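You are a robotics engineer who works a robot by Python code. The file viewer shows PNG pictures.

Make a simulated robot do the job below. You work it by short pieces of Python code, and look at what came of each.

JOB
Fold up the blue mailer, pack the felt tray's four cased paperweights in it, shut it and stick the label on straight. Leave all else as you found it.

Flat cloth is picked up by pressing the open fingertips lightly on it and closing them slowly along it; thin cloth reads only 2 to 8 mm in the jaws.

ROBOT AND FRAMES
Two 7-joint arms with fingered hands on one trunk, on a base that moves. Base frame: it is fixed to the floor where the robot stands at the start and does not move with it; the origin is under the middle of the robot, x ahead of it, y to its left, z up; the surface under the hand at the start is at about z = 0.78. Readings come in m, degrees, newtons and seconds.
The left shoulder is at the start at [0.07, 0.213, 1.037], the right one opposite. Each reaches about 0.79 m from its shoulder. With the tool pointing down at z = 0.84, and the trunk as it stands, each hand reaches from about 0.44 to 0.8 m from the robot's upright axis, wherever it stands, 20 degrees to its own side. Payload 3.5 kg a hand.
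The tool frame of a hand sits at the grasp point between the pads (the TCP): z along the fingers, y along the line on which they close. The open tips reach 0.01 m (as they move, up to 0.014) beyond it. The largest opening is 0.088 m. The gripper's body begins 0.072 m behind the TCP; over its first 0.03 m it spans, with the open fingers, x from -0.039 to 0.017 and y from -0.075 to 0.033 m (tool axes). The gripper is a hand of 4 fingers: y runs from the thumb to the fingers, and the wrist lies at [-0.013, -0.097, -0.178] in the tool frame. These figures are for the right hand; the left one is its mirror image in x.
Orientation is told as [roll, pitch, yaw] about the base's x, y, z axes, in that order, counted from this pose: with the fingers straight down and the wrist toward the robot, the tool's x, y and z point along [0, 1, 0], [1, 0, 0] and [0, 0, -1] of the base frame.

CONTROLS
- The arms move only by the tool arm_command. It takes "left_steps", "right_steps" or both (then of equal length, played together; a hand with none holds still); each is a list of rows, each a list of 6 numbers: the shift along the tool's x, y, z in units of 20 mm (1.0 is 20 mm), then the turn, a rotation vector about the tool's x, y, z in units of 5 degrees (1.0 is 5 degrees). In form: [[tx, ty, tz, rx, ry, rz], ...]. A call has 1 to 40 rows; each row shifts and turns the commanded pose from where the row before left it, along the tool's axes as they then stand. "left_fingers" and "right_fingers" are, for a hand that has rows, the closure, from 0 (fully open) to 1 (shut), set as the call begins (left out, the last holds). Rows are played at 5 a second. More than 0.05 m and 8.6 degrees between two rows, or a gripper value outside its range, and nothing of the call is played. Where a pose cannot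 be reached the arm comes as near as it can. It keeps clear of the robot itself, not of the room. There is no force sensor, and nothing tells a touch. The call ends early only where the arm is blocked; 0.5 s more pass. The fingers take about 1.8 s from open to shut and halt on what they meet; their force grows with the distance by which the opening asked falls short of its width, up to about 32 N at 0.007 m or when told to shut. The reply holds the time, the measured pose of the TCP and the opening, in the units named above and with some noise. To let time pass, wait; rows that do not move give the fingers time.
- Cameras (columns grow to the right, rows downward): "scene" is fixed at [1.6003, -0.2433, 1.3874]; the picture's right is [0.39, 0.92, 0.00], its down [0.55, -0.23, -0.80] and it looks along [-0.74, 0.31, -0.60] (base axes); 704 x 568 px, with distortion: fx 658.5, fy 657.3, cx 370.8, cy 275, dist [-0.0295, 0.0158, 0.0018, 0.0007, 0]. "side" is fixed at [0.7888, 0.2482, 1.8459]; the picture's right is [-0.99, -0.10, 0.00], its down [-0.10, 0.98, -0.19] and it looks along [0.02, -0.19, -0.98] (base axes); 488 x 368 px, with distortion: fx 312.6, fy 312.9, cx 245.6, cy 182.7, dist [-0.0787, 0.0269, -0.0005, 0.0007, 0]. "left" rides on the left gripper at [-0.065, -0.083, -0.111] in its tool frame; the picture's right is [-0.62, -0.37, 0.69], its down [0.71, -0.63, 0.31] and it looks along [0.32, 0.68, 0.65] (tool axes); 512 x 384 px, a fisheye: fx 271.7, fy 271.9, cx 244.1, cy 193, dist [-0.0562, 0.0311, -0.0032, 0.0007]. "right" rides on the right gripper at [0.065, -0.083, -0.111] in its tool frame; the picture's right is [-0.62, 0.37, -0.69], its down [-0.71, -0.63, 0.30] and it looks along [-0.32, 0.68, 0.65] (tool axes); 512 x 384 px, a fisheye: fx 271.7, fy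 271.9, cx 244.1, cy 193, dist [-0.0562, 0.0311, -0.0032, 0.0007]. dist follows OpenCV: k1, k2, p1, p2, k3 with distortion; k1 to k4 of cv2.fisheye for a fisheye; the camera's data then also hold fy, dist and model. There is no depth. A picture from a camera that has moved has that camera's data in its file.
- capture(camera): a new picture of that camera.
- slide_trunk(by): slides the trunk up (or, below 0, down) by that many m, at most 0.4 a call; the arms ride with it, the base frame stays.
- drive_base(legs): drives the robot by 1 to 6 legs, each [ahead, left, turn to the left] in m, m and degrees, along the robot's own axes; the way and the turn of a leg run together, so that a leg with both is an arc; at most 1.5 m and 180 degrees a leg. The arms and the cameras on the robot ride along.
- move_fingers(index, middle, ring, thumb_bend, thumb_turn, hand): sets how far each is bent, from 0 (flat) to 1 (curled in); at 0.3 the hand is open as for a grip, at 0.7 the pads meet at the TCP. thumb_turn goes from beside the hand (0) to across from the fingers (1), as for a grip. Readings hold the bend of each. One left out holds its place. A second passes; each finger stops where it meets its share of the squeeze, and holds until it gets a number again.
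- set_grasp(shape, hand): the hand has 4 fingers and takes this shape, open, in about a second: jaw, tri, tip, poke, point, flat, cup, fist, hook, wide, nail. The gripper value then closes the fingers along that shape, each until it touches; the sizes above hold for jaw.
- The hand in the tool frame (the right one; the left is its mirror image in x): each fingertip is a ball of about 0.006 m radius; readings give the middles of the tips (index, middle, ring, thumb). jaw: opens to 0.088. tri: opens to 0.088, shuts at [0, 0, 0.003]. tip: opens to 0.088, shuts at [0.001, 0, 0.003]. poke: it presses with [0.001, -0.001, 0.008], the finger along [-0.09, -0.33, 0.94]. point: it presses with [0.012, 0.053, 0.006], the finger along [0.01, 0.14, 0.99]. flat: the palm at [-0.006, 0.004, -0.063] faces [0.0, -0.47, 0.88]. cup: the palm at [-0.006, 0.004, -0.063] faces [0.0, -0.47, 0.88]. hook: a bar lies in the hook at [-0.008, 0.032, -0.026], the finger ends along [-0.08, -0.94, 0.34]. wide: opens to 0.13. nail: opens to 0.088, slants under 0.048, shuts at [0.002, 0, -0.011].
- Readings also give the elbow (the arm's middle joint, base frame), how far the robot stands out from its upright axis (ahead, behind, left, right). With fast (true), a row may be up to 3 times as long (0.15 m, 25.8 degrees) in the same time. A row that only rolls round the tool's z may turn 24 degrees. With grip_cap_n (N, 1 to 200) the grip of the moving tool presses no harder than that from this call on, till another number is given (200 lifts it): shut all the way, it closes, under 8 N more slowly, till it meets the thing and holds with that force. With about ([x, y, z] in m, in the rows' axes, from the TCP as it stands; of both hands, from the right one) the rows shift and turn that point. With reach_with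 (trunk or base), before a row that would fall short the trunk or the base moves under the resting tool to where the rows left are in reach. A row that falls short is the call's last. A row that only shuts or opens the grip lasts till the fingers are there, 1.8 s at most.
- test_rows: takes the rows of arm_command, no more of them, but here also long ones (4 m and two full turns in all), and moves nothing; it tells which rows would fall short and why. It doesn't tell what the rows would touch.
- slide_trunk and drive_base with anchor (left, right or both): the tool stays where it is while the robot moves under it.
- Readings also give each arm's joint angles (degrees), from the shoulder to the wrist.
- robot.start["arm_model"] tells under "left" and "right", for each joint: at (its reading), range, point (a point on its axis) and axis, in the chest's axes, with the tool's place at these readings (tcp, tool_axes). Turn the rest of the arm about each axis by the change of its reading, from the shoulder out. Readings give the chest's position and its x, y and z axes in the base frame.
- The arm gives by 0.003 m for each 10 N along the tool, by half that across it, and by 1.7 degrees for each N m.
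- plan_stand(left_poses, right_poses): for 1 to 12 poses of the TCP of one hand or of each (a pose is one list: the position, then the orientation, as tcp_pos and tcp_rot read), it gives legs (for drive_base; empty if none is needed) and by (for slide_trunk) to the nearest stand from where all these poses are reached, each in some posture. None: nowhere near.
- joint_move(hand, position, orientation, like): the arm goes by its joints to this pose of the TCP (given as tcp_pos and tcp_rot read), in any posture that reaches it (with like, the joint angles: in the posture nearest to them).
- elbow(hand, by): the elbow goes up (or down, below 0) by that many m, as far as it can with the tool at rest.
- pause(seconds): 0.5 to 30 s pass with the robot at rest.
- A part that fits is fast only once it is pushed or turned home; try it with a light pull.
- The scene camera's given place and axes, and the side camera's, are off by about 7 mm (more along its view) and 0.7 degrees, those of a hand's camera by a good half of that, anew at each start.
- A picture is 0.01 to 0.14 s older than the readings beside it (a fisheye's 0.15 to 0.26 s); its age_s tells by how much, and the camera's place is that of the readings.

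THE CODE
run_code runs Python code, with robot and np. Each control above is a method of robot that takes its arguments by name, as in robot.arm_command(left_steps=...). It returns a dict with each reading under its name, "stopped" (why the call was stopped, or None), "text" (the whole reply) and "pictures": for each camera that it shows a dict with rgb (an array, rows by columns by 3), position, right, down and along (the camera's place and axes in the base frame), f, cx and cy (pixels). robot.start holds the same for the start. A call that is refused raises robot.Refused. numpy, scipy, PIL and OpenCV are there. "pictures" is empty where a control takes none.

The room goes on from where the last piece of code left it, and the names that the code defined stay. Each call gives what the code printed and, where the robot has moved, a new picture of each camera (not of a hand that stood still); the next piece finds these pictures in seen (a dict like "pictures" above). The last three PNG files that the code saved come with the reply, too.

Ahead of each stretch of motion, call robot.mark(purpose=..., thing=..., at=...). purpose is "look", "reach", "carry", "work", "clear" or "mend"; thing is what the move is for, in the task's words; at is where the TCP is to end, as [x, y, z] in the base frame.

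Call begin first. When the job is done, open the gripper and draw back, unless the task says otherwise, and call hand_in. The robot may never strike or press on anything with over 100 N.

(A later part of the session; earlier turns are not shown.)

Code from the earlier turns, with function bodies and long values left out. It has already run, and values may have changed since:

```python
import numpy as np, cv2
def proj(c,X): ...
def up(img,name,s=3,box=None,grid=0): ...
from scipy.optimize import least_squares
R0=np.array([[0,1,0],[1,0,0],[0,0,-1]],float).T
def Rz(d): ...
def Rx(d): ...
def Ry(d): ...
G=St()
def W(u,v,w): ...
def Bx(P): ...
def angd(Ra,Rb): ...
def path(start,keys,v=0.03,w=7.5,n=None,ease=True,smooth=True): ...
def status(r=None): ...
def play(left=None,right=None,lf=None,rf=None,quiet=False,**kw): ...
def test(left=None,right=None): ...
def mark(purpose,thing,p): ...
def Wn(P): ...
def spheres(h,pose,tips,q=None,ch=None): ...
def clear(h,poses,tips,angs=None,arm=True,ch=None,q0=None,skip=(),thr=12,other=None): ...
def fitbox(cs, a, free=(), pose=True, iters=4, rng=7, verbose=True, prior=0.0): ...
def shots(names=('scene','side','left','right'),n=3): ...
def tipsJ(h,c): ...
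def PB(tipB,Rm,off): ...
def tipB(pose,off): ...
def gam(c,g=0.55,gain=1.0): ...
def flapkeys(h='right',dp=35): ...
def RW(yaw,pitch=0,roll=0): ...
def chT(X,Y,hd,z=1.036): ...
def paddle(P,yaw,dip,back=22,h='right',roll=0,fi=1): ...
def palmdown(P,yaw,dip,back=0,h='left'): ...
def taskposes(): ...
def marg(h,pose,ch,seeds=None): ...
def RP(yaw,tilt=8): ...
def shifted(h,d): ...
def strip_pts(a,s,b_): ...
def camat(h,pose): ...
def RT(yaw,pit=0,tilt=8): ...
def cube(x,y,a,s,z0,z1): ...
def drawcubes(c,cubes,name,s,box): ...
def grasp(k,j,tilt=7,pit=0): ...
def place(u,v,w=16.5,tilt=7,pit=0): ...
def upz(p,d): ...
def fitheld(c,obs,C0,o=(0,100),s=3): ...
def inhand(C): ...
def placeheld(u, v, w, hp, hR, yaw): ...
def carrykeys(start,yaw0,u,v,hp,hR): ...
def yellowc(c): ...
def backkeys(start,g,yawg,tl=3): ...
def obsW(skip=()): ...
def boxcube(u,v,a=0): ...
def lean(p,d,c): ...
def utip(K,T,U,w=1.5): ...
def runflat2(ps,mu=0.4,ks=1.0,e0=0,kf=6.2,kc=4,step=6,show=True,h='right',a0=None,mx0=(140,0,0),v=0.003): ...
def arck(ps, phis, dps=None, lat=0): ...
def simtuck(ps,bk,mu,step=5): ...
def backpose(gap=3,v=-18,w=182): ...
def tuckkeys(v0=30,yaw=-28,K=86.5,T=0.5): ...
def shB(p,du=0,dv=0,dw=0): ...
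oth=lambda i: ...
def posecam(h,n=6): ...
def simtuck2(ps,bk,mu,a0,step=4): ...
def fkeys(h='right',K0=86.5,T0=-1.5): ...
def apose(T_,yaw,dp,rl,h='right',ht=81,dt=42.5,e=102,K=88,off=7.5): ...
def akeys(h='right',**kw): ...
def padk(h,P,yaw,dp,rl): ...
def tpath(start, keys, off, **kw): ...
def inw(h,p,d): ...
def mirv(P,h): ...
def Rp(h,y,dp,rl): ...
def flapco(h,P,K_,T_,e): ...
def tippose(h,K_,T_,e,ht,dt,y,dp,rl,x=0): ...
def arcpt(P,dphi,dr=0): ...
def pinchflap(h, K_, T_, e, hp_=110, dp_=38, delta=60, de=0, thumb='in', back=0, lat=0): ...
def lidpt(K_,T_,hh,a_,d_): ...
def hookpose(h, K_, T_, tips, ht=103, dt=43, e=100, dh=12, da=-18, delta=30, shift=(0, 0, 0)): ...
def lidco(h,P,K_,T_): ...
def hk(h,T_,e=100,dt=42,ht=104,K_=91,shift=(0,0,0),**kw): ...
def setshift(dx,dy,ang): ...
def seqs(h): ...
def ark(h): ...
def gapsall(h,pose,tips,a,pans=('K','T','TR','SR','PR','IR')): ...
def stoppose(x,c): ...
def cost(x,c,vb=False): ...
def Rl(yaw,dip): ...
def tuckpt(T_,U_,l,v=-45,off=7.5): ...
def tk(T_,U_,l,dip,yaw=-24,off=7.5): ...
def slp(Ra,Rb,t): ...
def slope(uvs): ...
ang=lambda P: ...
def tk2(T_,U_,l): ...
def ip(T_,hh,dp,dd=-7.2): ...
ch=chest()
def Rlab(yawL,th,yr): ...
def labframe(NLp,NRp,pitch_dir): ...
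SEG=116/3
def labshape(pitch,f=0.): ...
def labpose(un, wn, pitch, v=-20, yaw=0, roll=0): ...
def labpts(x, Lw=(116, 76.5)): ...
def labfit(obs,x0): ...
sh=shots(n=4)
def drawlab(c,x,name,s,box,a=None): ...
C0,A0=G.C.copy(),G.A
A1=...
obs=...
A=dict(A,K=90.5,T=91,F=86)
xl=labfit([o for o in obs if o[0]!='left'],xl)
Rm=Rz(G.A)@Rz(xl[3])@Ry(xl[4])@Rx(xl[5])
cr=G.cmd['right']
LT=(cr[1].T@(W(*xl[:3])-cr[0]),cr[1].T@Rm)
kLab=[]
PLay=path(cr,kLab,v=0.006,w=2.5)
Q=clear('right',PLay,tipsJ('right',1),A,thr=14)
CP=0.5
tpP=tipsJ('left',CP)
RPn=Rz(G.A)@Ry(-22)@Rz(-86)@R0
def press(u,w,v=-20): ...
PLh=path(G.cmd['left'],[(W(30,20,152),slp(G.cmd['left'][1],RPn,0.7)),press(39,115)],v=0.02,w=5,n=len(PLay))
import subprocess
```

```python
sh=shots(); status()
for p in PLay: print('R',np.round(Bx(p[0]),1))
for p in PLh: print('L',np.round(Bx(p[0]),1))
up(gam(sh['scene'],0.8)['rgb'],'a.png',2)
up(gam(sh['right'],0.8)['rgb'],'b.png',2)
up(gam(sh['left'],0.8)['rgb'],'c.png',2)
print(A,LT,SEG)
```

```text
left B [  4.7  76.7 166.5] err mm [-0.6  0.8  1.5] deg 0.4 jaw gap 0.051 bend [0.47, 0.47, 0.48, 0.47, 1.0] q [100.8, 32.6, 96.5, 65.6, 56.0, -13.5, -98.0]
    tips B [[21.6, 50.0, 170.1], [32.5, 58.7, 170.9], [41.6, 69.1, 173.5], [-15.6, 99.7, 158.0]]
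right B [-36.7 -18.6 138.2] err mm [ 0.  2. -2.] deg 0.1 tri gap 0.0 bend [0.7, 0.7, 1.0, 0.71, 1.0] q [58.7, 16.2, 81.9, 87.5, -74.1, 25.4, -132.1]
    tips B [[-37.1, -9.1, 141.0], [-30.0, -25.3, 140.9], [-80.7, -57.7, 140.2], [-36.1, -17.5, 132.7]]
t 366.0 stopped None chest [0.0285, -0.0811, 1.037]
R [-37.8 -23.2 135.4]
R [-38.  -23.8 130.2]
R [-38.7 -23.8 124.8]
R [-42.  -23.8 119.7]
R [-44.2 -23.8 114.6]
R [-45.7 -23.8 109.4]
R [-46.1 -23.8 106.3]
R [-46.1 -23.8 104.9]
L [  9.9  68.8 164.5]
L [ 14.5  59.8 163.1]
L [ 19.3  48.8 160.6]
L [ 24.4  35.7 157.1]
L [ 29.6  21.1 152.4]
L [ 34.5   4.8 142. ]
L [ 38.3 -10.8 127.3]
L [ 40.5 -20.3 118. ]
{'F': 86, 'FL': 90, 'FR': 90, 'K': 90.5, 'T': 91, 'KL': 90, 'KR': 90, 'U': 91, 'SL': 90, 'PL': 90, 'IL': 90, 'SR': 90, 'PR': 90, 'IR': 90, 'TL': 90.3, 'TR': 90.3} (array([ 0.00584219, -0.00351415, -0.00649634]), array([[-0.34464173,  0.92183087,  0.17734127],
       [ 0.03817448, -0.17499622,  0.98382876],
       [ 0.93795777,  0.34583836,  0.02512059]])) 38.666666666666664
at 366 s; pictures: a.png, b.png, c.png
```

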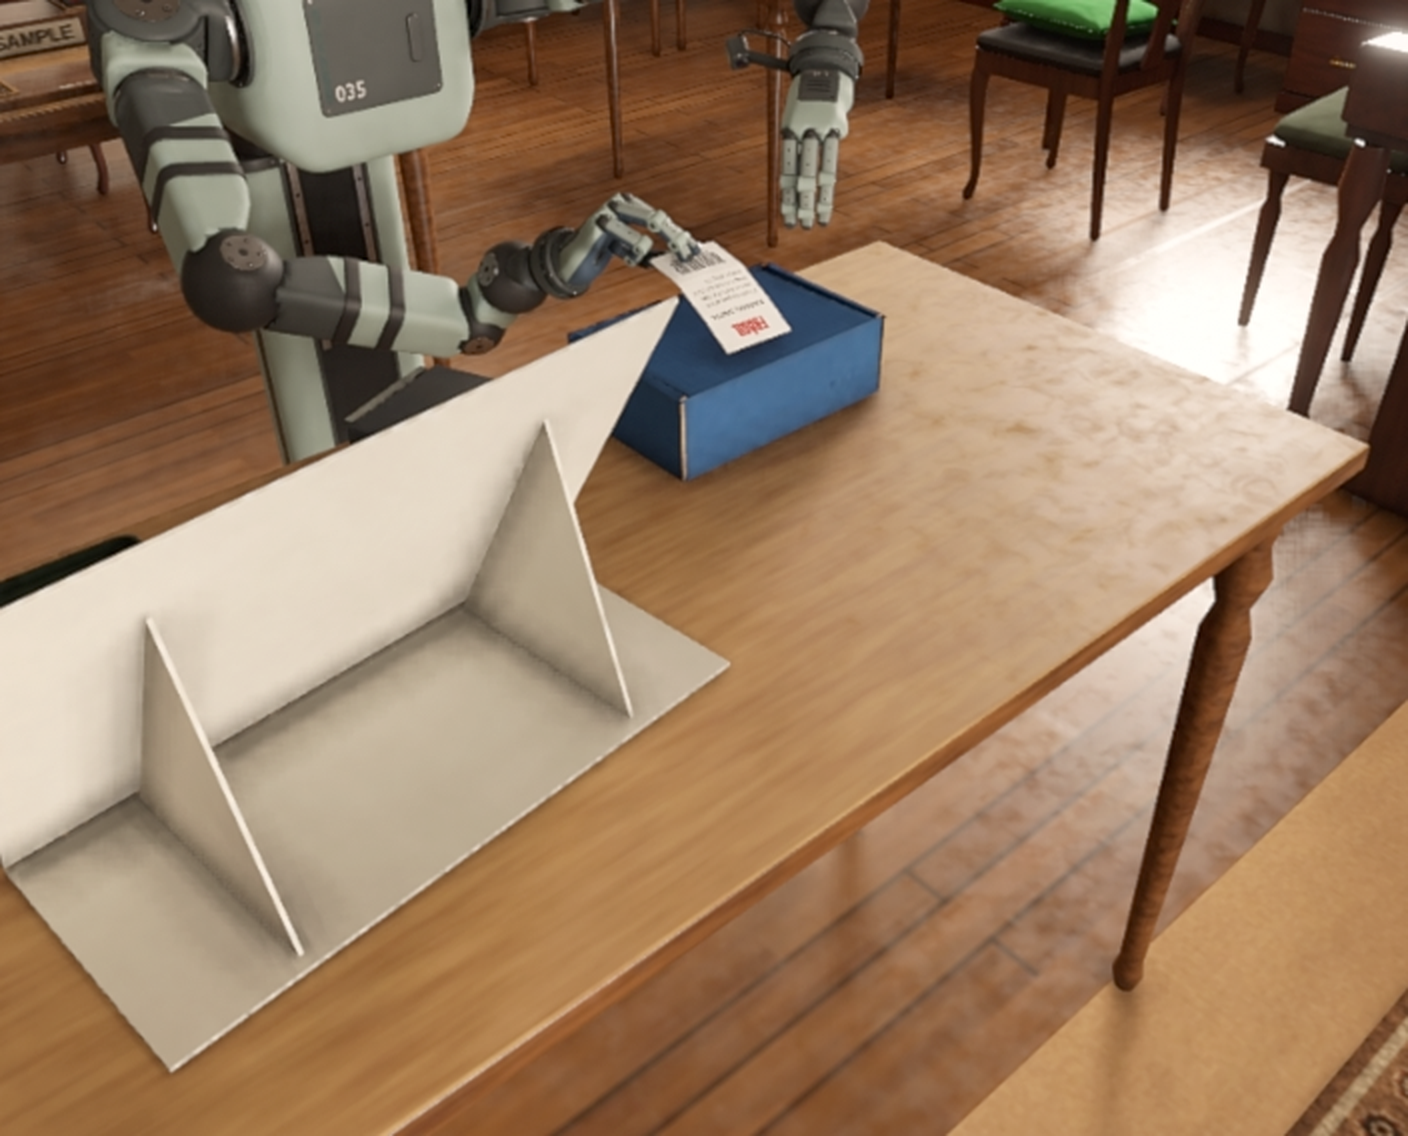

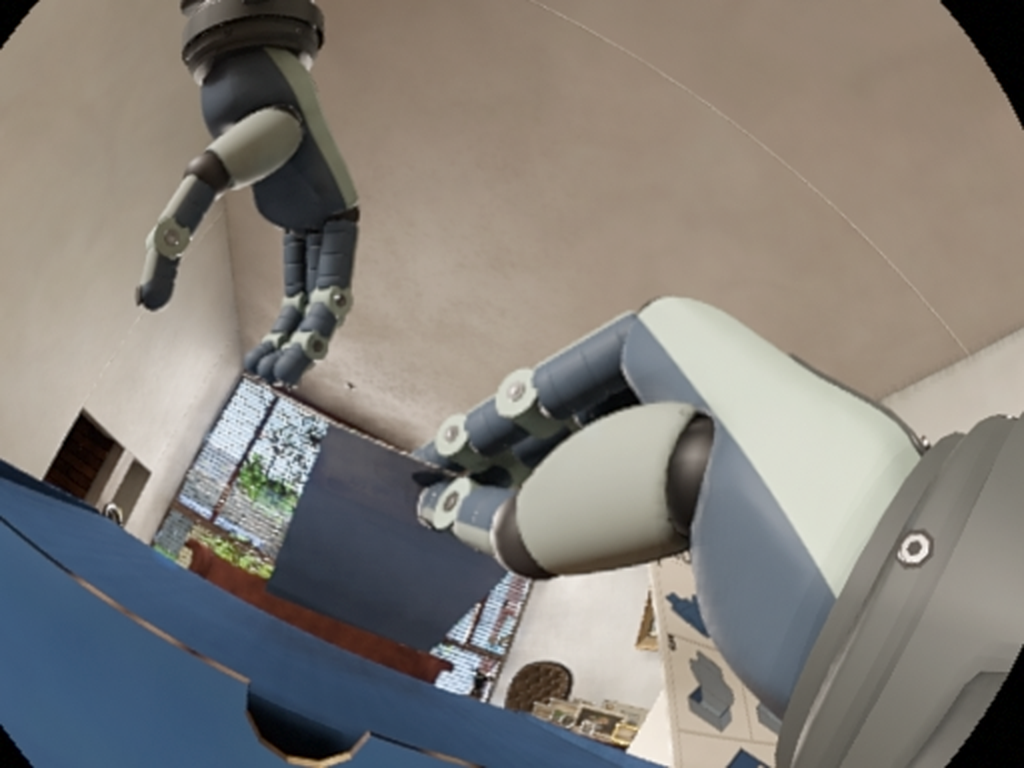

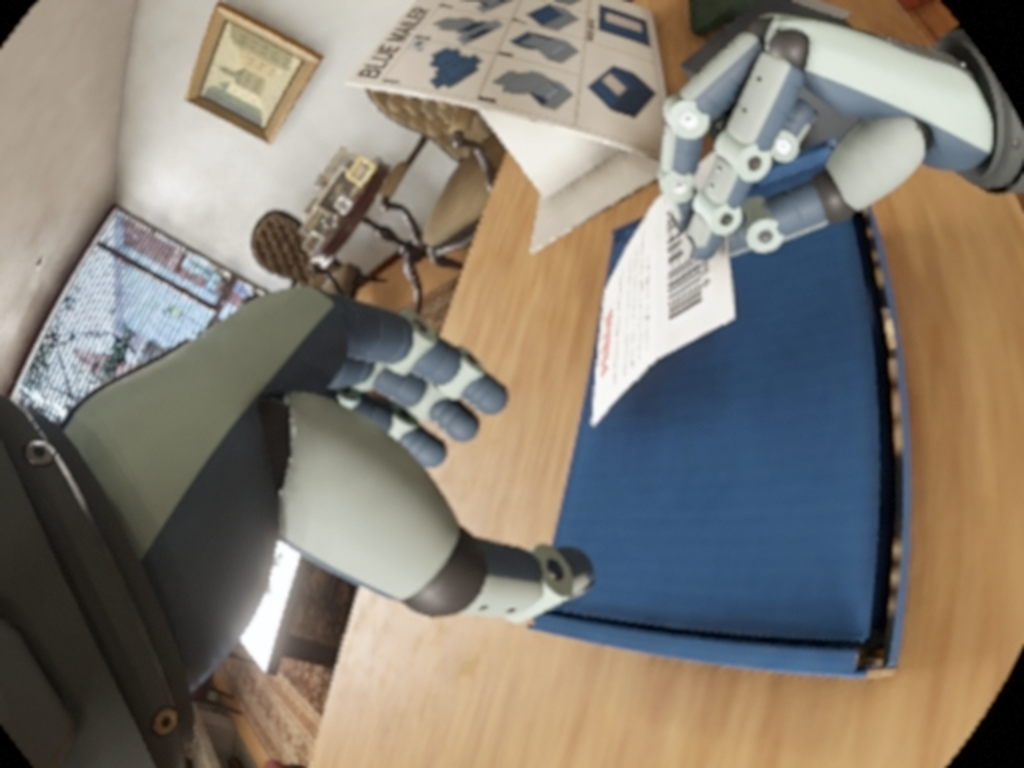

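```python
sh=shots(n=6)
up(gam(sh['left'],0.8)['rgb'],'a.png',7,(230,0,350,80))
up(gam(sh['side'],0.8)['rgb'],'b.png',3)
print(subprocess.run("cd /workdir/runs/start0; ls pics | tail -20; ls pics | wc -l",shell=True,capture_output=True,text=True).stdout)
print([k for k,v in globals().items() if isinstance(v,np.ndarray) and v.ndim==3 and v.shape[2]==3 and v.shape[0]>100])
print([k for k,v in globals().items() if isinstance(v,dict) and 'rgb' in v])
```

```text
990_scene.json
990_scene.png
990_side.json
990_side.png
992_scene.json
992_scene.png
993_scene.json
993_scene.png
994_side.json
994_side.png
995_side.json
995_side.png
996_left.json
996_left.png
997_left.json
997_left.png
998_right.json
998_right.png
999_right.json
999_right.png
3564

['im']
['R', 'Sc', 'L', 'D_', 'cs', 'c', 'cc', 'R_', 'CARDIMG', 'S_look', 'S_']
at 366 s; pictures: a.png, b.png
```

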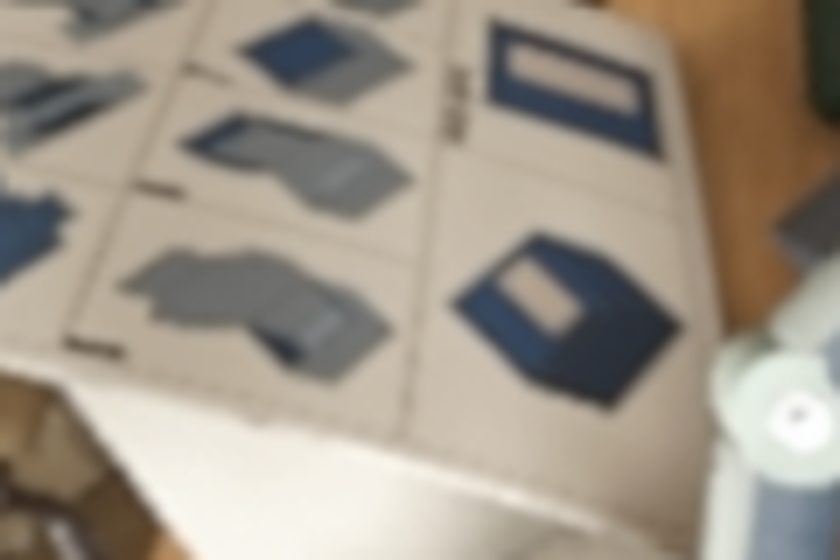

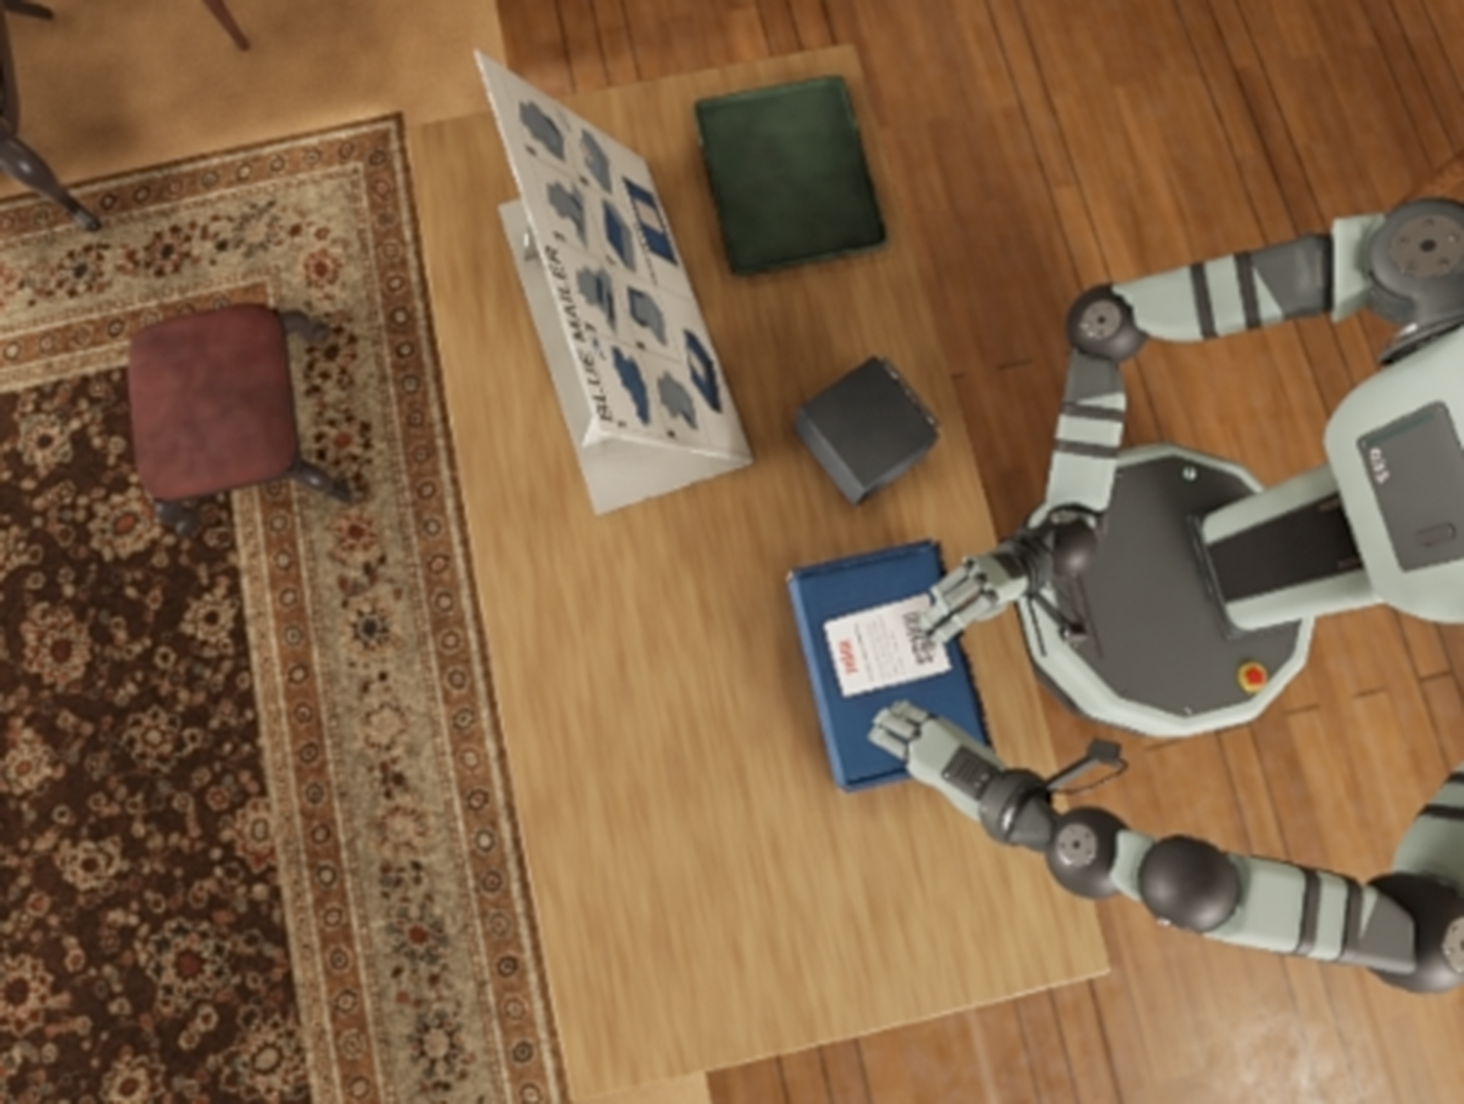

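```python
mark('carry','label',PLay[-1])
play(right=PLay,left=PLh,lf=CP)
sh=shots()
up(gam(sh['scene'],0.8)['rgb'],'a.png',6,(270,60,460,250),grid=10)
up(gam(sh['right'],0.8)['rgb'],'b.png',2,grid=20)
up(gam(sh['left'],0.8)['rgb'],'c.png',2,grid=20)
```

```text
left B [ 41.5 -21.5 117.4] err mm [ 1.  -1.2 -0.6] deg 0.3 jaw gap 0.0438 bend [0.5, 0.5, 0.5, 0.5, 1.0] q [103.4, 5.4, 72.7, 36.5, 44.3, -36.0, -130.6]
    tips B [[40.5, -49.7, 114.2], [52.5, -48.8, 119.3], [64.6, -48.1, 127.3], [40.1, 6.8, 114.0]]
right B [-46.3 -22.9 105.9] err mm [-0.2  0.9  1. ] deg 0.1 tri gap 0.0 bend [0.71, 0.71, 1.0, 0.7, 1.0] q [50.2, 17.0, 91.6, 93.5, -68.3, 29.1, -137.2]
    tips B [[-46.1, -14.2, 107.4], [-40.9, -30.8, 107.7], [-90.4, -61.0, 114.6], [-46.8, -21.8, 100.1]]
t 368.8 stopped None chest [0.0288, -0.0814, 1.0378]
at 369 s; pictures: scene, right, left, side, a.png, b.png, c.png
```

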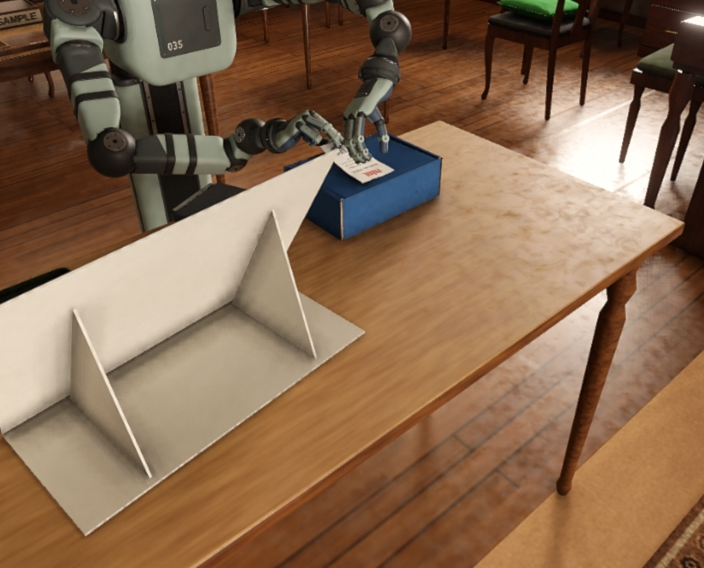

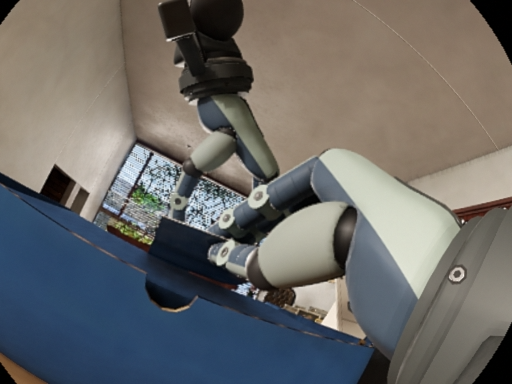

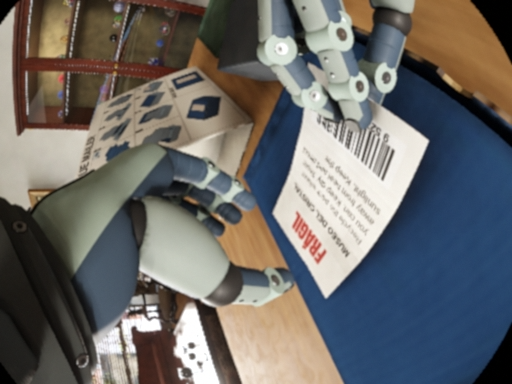

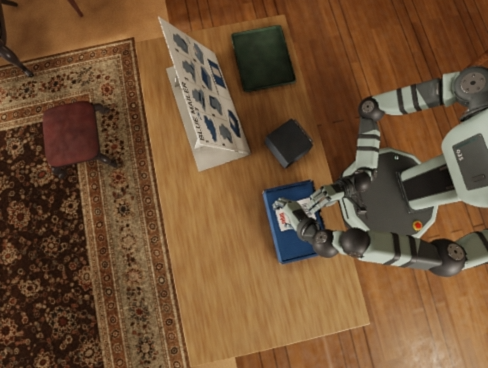

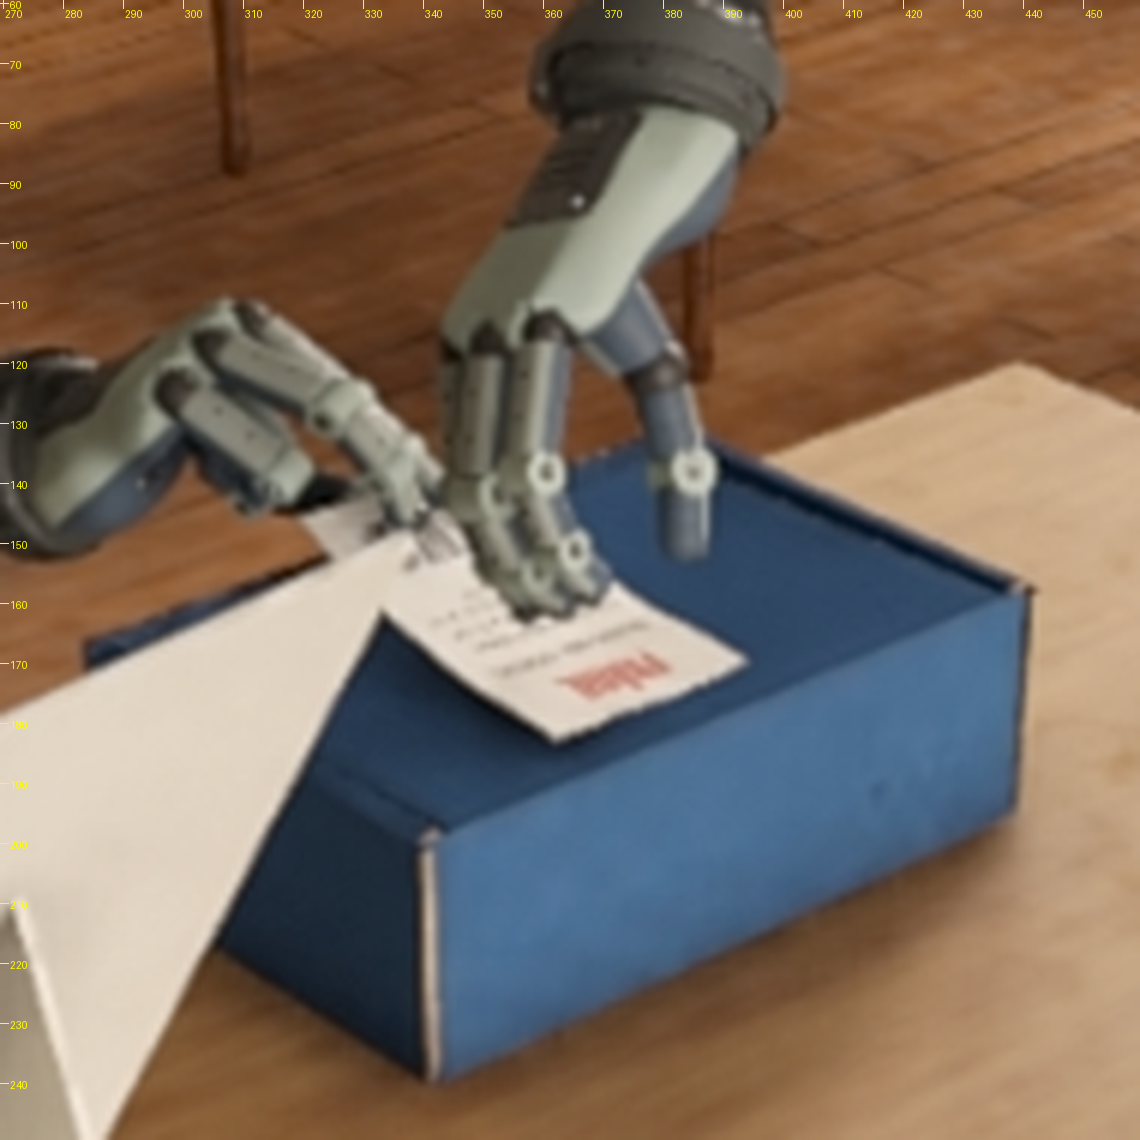

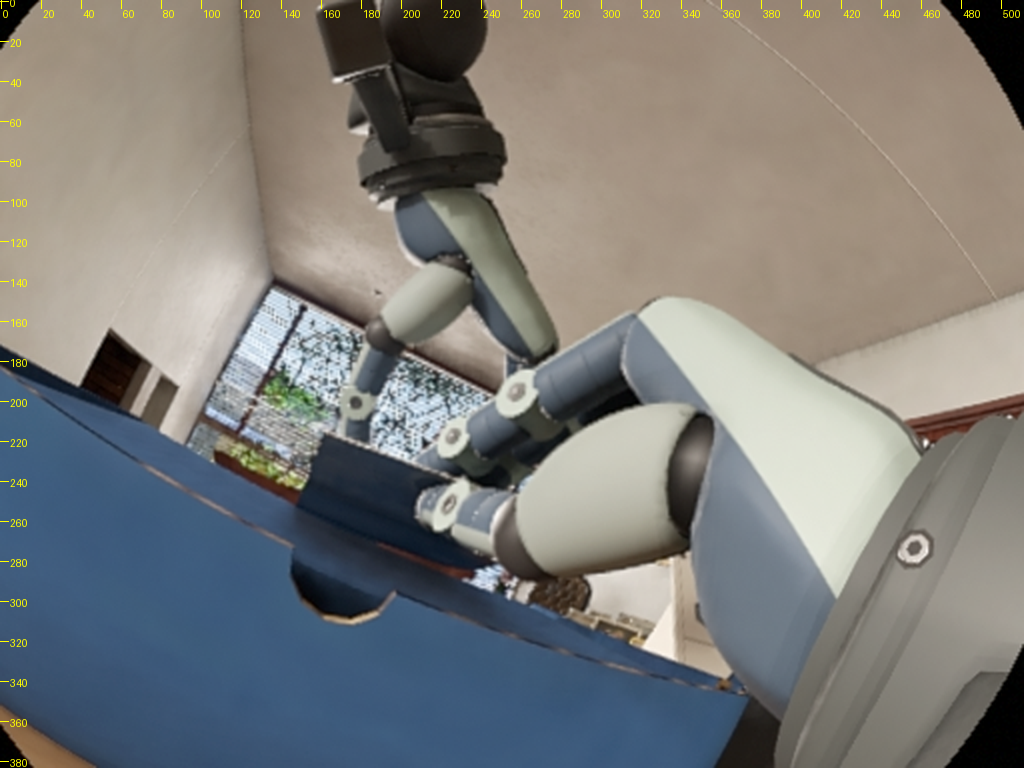

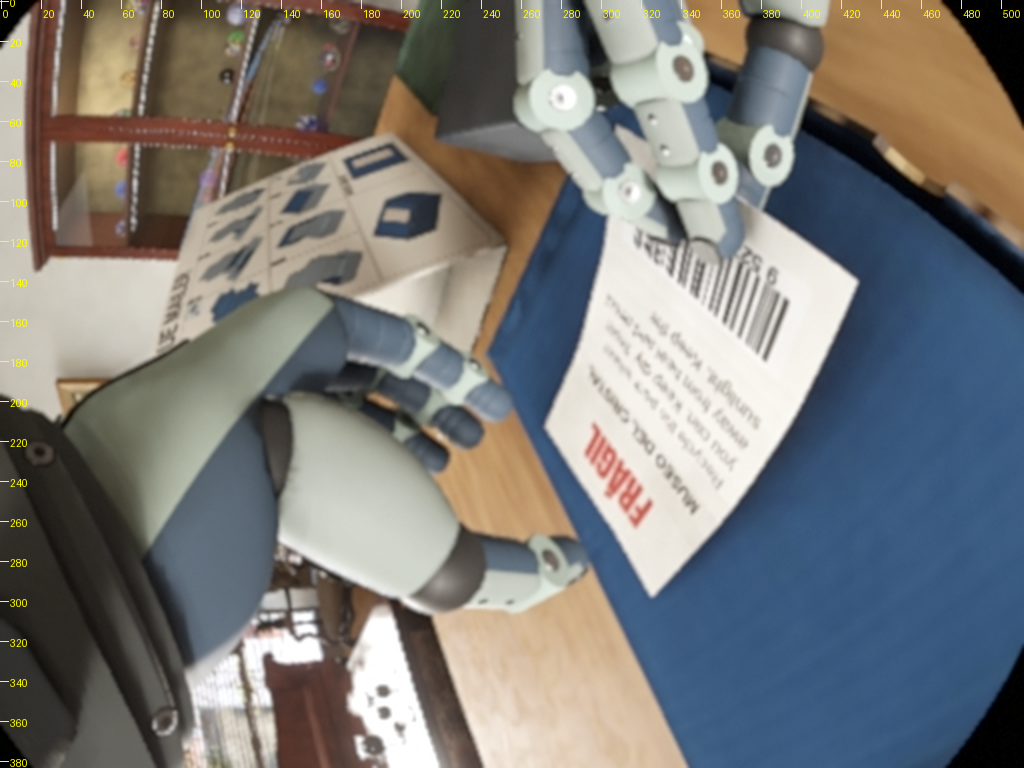

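```python
def onw(c,uv,w):
    # intersect pixel ray with plane w (box mm)
    f=lambda x:proj(c,W(x[0],x[1],w)[None])[0]-np.array(uv)
    return least_squares(f,[0.,0.]).x
def edgepts(c,p0,p1,n=25,half=4,ch=None,lo=0.12,hi=0.88):
    from scipy.ndimage import map_coordinates, gaussian_filter
    g=c['rgb'].astype(float); g=g[...,0] if ch is None else ch(g)
    p0=np.array(p0,float);p1=np.array(p1,float); d=(p1-p0)/np.linalg.norm(p1-p0); nn=np.array([-d[1],d[0]]); out=[]
    for t in np.linspace(lo,hi,n):
        s=np.arange(-half,half+.01,.1); P=p0+t*(p1-p0)+s[:,None]*nn
        v=np.mean([map_coordinates(g,[P[:,1]+k*d[1],P[:,0]+k*d[0]],order=3) for k in (-1,0,1)],0); gr=np.abs(np.gradient(v)); j=gr.argmax()
        m=(np.abs(s-s[j])<1.6); sj=(gr[m]**2*s[m]).sum()/(gr[m]**2).sum()
        out.append(p0+t*(p1-p0)+sj*nn)
    return np.array(out)
def lineang(c,p0,p1,w,**kw):
    E=edgepts(c,p0,p1,**kw); Q=np.array([onw(c,e,w) for e in E]); m=Q.mean(0); u_,s_,vt=np.linalg.svd(Q-m); d=vt[0]
    a=(np.degrees(np.arctan2(d[1],d[0]))+45)%90-45
    return round(a,2),np.round(m,1),round(s_[1]/np.sqrt(len(Q)),2)
Lc=sh['left']; Sc_=sh['scene']
print('left: far edge',lineang(Lc,(272.5,213),(326,297.5),77))
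print('left: back edge',lineang(Lc,(295,287),(345,383),77))
print('corners',onw(Lc,(272.3,213),77),onw(Lc,(326.3,298),77),onw(Lc,(428.5,140),108))
print('scene: far edge',lineang(Sc_,(361.5,182.8),(394,169.5),77,half=2.5))
print('scene: back edge',lineang(Sc_,(343,197.5),(438,158),77,half=2.5,ch=lambda g:g[...,2]))
print('corners',onw(Sc_,(361.5,182.8),77),onw(Sc_,(394,169.5),77))
obs=[('left','FR',(272.3,213)),('left','FL',(326.3,298)),('left','NL',(428.5,140)),('left','NR',(307,62)),('scene','FR',(361.5,183)),('scene','FL',(394.3,169.5)),('scene','NR',(319,145.5)),('right','NL',(161.5,216))]
xl=labfit(obs,np.array([-55,-20,110,0,22,0,-5,-8.]))
print({k:np.round(v,1).tolist() for k,v in labpts(xl).items()})
drawlab(sh['left'],xl,'a.png',3,(200,20,500,340),A)
drawlab(sh['scene'],xl,'b.png',6,(270,110,460,250),A)
```

```text
left: far edge (np.float64(6.38), array([ 56.7, -16.8]), np.float64(0.32))
left: back edge (np.float64(0.21), array([72.7, 38.4]), np.float64(0.06))
corners [ 61.05553339 -59.65426645] [52.57526497 20.59999501] [-57.15407163  19.89201095]
scene: far edge (np.float64(-2.48), array([ 53.9, -16.3]), np.float64(0.46))
scene: back edge (np.float64(-0.12), array([73.3, -3.3]), np.float64(0.13))
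corners [ 51.47370579 -52.01172185] [52.20008079 22.97615024]
[-5.440e+01 -2.160e+01  1.047e+02  1.000e-01  2.970e+01 -5.700e+00
 -2.170e+01 -5.400e+00] res [-1.6  0.4  0.4 -0.7 -1.  -0.5  0.7  0.3  0.6 -0.4 -0.9  2.  -0.2  1.9
 -2.1 -0.9 -0. ]
{'NL': [-56.3, 16.4, 101.4], 'NR': [-52.5, -59.7, 108.0], 'KL': [-22.8, 16.5, 82.2], 'KR': [-18.9, -59.6, 88.8], 'JL': [15.5, 17.9, 76.8], 'JR': [19.4, -58.2, 83.3], 'FL': [54.1, 19.7, 74.9], 'FR': [57.9, -56.4, 81.5]}
at 369 s; pictures: a.png, b.png
```

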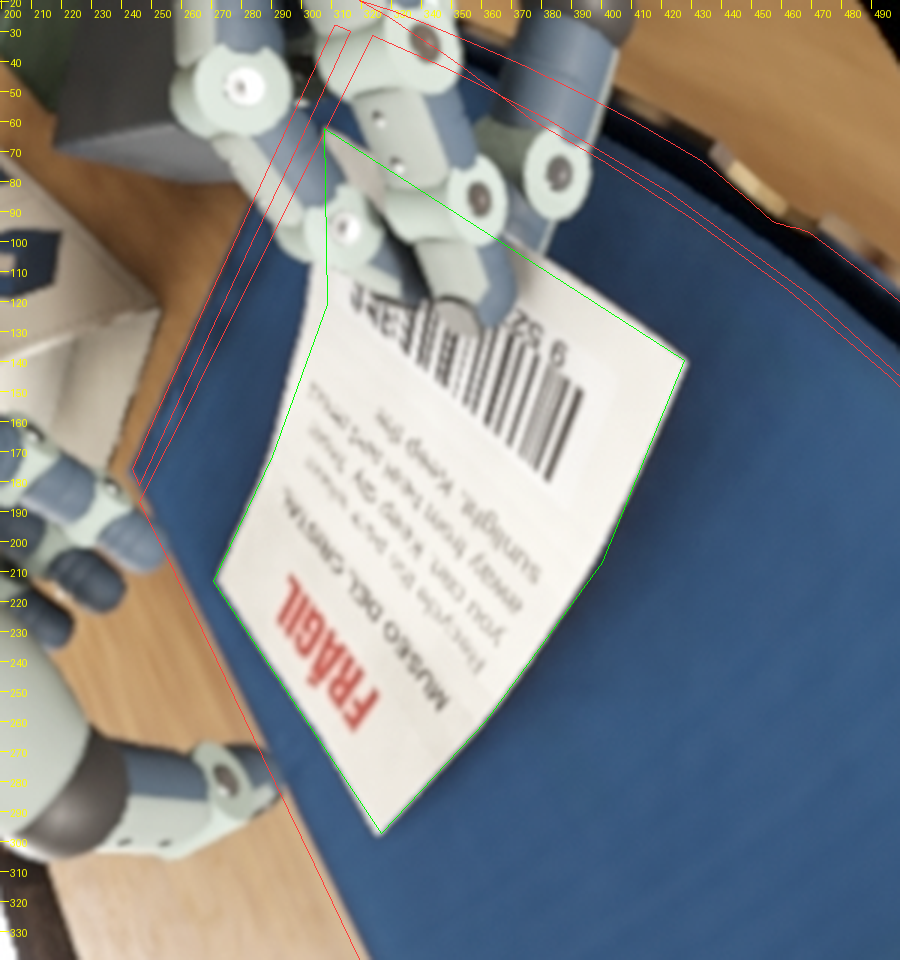

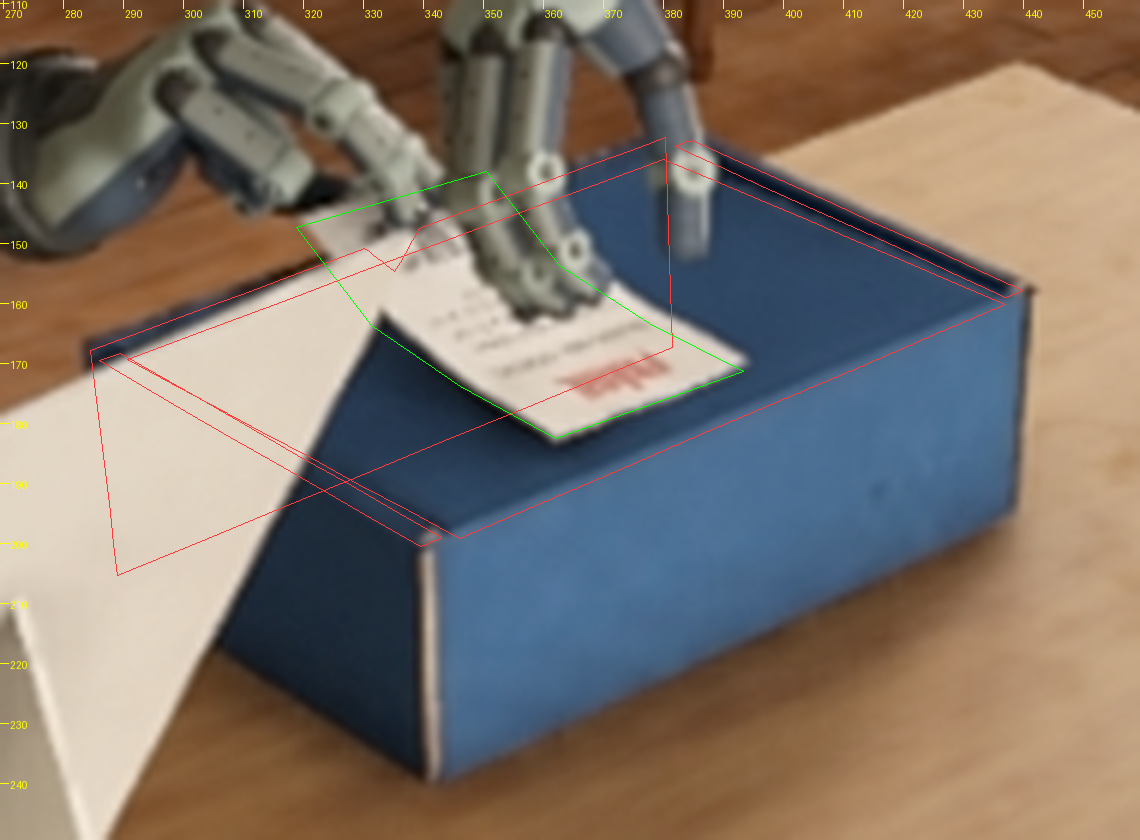

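```python
def segdist(q,a,b):
    d=b-a; n=np.array([-d[1],d[0]])/np.linalg.norm(d); return (q-a)@n
def linres(c,E,P0,P1,off=(0,0)):
    Q=proj(c,Wn(np.linspace(P0-(P1-P0)*.2,P1+(P1-P0)*.2,30)))+off; out=[]
    for e in E:
        j=np.clip(np.linalg.norm(Q-e,axis=1).argmin(),1,len(Q)-2); d=Q[j+1]-Q[j-1]; n=np.array([-d[1],d[0]])/np.linalg.norm(d); out.append((e-Q[j])@n)
    return np.array(out)
def edgesfrom(x,spec,Lw=(116,76.5),offs={}):
    P=labpts(x,Lw); out=[]
    for c,a,b,lo,hi,half in spec:
        pts=[]
        for t in np.linspace(lo,hi,8):
            q=proj(sh[c],Wn(np.array([P[a]+(t-.02)*(P[b]-P[a]),P[a]+(t+.02)*(P[b]-P[a])])))+offs.get(c,0)
            pts.append(edgepts(sh[c],q[0],q[1],n=1,half=half,lo=.5,hi=.5)[0])
        out.append((c,a,b,np.array(pts)))
    return out
spec=[('left','FR','FL',.08,.92,4),('left','FL','JL',.1,.9,4),('left','JL','KL',.1,.9,4),('left','KL','NL',.1,.9,4),('left','NL','NR',.05,.3,4),('left','FR','JR',.1,.9,4),('left','JR','KR',.1,.9,5),
      ('scene','FR','FL',.1,.9,3),('scene','FR','JR',.1,.9,3),('scene','JR','KR',.1,.8,3),('scene','FL','JL',.1,.9,3),('scene','NR','KR',.1,.3,2.5),('scene','NR','NL',.05,.15,2.5)]
ED=edgesfrom(xl,spec,offs={'scene':np.array([.5,-1])})
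def resE(y):
    P=labpts(y[:8],y[8:10]); r=[linres(sh[c],E,P[a],P[b],y[10:12] if c=='scene' else (0,0)) for c,a,b,E in ED]
    return np.r_[np.concatenate(r),(y[8]-116)*.5,(y[9]-76.5)*.5,(y[10]-.5)*.5,(y[11]+1.3)*.5]
s=least_squares(resE,np.r_[xl,116,76.5,.5,-1.3],loss='soft_l1',f_scale=.4); print(np.round(s.x,1),np.sqrt(np.mean(s.fun**2)))
print({k:np.round(v,1).tolist() for k,v in labpts(s.x[:8],s.x[8:10]).items()})
i=0
for c,a,b,E in ED: print(c,a,b,np.round(s.fun[i:i+len(E)],1)); i+=len(E)
xl2=s.x.copy()
drawlab(sh['right'],xl2[:8],'a.png',5,(120,180,300,320),None)
drawlab(sh['side'],xl2[:8],'b.png',10,(255,170,335,270),A)
```

```text
[-55.1 -21.3 105.5   0.4  23.5  -3.9 -10.   -7.9 116.7  78.4   1.   -1.6] 0.2846329374153509
{'NL': [-56.4, 17.8, 103.0], 'NR': [-53.8, -60.4, 107.9], 'KL': [-20.8, 18.0, 87.5], 'KR': [-18.1, -60.2, 92.4], 'JL': [17.0, 18.7, 78.4], 'JR': [19.7, -59.5, 83.3], 'FL': [55.7, 19.8, 74.6], 'FR': [58.4, -58.4, 79.5]}
left FR FL [ 0.5  0.6  0.4 -0.2 -0.4 -0.7 -0.2  0.3]
left FL JL [-0.2 -0.2 -0.4 -0.5 -0.4 -0.3 -0.3 -0.1]
left JL KL [ 0.3  0.3  0.3  0.4  0.3  0.  -0.  -0.2]
left KL NL [ 0.2  0.1 -0.  -0.  -0.   0.1  0.1  0. ]
left NL NR [ 0.8  0.5  0.3  0.1 -0.1 -0.4 -0.4 -0.6]
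left FR JR [0.2 0.3 0.1 0.2 0.3 0.2 0.3 0.1]
left JR KR [-0.2 -0.2 -0.4 -0.5 -0.6 -0.3  0.   0.3]
scene FR FL [ 0.2  0.2 -0.2  0.   0.2  0.1 -0.1 -0.4]
scene FR JR [-0.1 -0.  -0.1 -0.1 -0.  -0.1 -0.2 -0.2]
scene JR KR [-0.1 -0.2 -0.2 -0.1 -0.  -0.1 -0.2 -0.1]
scene FL JL [ 0.5  0.3  0.4  0.4  0.2  0.1 -0.  -0.2]
scene NR KR [-0.2 -0.2 -0.2 -0.1 -0.1 -0.   0.1  0.1]
scene NR NL [-0.  0.  0.  0. -0. -0. -0. -0.]
at 369 s; pictures: a.png, b.png
```

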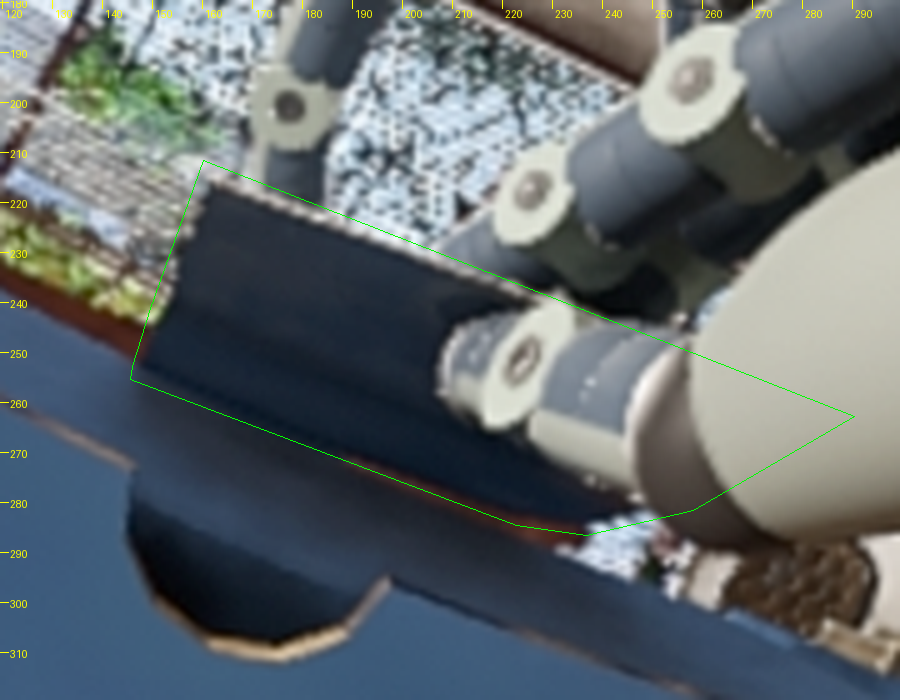

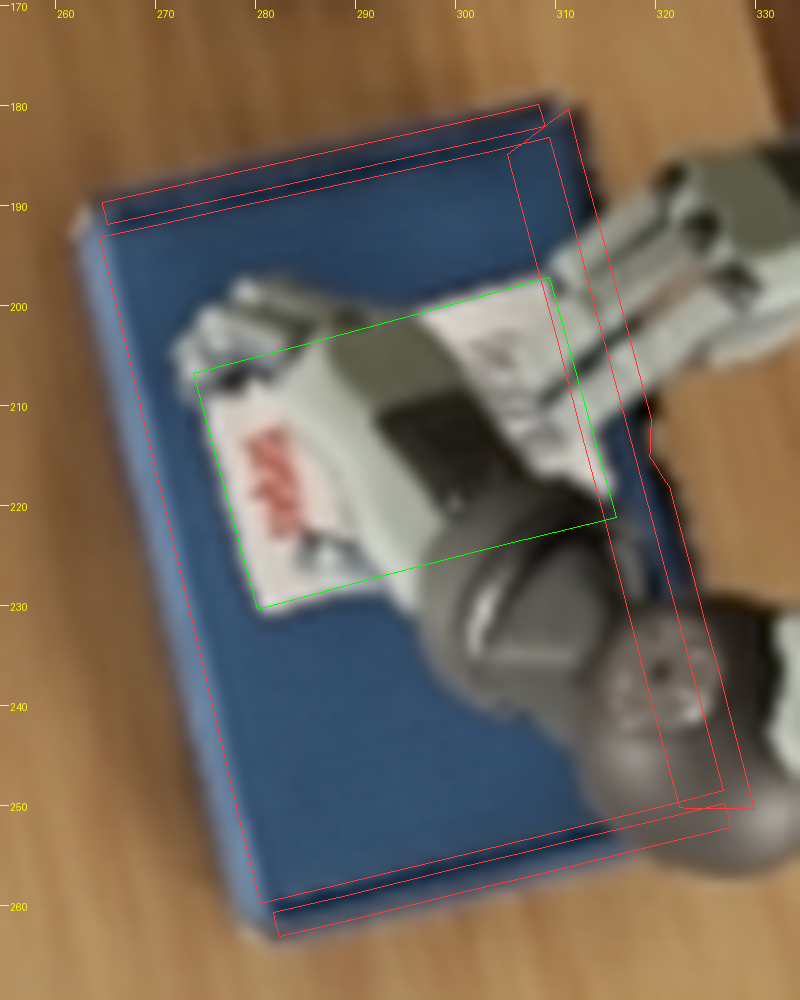

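```python
x=xl2
Rn=Rz(G.A)@Rz(x[3])@Ry(x[4])@Rx(x[5]); Rt=Rz(G.A)@Ry(x[4]); dR=Rt@Rn.T
piv=W(*x[:3]); p0,R0_=G.cmd['right']
PRl=(piv+dR@(p0-piv)+Rz(G.A)@np.array([0,1.0,-1.5])/1000,dR@R0_)
print(np.round(Bx(PRl[0]),1),angd(PRl[1],R0_))
PR2=path(G.cmd['right'],[PRl],n=3,ease=False); PL2=path(G.cmd['left'],[press(37.5,94,-19)],n=3,ease=False)
tR=np.array(G.last['right_fingertips']); tL=np.array(G.last['left_fingertips'])
print(clear('right',PR2,tR,A,thr=20))
print(clear('left',PL2,tL,A,thr=20,other=spheres('right',PRl,tR)))
test(left=PL2,right=PR2)
print(subprocess.run("cd /workdir/runs/start0; grep -h -A24 -E '^def (spheres|clear|jaw)\\(' lib*.py | cut -c1-260",shell=True,capture_output=True,text=True).stdout[-6000:])
```

```text
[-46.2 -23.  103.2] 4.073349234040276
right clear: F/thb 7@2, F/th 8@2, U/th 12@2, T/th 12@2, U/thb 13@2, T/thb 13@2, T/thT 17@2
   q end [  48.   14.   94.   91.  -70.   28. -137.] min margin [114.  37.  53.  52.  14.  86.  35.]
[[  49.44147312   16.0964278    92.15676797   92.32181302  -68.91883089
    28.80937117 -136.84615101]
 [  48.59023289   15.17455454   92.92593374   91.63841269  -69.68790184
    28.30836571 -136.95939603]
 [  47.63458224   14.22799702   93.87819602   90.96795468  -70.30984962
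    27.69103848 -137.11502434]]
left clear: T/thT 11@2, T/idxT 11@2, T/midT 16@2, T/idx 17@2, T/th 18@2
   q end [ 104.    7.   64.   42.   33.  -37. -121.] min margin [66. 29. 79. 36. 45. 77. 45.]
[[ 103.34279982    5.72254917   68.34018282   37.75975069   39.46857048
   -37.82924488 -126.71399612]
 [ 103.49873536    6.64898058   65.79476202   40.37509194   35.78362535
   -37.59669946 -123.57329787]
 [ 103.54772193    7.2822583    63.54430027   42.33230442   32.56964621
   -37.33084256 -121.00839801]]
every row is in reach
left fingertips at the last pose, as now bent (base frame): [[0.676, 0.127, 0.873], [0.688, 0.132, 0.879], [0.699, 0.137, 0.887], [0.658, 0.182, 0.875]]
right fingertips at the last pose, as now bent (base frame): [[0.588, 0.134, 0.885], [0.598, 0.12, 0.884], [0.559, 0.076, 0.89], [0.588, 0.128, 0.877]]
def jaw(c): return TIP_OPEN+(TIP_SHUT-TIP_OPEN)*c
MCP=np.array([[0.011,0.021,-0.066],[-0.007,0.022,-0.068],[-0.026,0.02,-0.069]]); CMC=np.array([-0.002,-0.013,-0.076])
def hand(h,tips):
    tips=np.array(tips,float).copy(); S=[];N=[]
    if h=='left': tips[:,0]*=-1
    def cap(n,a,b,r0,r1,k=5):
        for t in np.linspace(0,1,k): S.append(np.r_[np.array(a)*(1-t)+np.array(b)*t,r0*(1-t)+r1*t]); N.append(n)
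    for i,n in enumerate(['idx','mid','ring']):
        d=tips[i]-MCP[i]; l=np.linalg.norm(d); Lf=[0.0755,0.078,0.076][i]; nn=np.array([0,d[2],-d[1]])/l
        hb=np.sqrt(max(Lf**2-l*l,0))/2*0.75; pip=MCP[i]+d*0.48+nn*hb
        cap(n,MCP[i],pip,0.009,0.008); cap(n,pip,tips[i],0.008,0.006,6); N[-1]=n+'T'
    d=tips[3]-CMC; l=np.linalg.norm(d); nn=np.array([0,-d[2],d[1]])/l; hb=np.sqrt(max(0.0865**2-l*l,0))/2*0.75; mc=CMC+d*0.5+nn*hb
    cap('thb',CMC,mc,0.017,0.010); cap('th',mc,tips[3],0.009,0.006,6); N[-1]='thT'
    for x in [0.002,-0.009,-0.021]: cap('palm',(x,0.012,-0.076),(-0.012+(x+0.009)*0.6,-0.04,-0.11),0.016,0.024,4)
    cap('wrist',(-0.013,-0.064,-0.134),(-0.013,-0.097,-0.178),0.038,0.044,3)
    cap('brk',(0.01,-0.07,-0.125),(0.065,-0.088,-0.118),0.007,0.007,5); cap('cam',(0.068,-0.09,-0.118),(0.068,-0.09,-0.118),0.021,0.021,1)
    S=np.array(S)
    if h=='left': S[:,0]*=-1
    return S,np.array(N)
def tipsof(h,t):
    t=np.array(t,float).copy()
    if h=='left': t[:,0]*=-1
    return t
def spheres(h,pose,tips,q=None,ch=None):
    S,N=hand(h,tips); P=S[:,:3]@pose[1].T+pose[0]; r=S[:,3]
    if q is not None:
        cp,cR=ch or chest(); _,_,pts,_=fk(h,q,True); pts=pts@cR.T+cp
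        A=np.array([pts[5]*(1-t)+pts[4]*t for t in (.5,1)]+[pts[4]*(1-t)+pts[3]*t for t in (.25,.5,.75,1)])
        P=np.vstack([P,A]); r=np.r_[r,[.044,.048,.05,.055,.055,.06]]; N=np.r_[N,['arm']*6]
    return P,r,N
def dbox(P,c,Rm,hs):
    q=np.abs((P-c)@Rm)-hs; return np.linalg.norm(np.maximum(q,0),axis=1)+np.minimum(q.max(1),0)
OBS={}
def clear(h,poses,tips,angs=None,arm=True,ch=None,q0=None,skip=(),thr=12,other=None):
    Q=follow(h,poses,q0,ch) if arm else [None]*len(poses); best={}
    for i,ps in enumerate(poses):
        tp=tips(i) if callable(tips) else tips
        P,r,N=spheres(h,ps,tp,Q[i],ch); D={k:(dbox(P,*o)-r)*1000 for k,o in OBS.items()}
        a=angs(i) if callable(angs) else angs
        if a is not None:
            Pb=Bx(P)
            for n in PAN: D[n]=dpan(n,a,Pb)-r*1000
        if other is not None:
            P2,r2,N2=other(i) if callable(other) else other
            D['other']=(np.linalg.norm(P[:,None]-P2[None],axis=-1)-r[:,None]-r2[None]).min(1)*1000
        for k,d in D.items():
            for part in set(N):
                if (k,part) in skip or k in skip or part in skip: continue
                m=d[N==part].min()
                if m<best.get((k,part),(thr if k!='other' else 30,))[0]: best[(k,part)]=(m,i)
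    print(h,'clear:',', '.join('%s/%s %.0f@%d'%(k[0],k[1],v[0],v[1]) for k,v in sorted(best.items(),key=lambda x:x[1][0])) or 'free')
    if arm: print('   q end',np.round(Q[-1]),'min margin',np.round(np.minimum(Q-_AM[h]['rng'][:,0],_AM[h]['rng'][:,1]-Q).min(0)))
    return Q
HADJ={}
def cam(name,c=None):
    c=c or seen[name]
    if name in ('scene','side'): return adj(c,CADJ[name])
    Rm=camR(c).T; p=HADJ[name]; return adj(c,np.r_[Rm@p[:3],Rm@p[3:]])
at 369 s; pictures: scene, side
```

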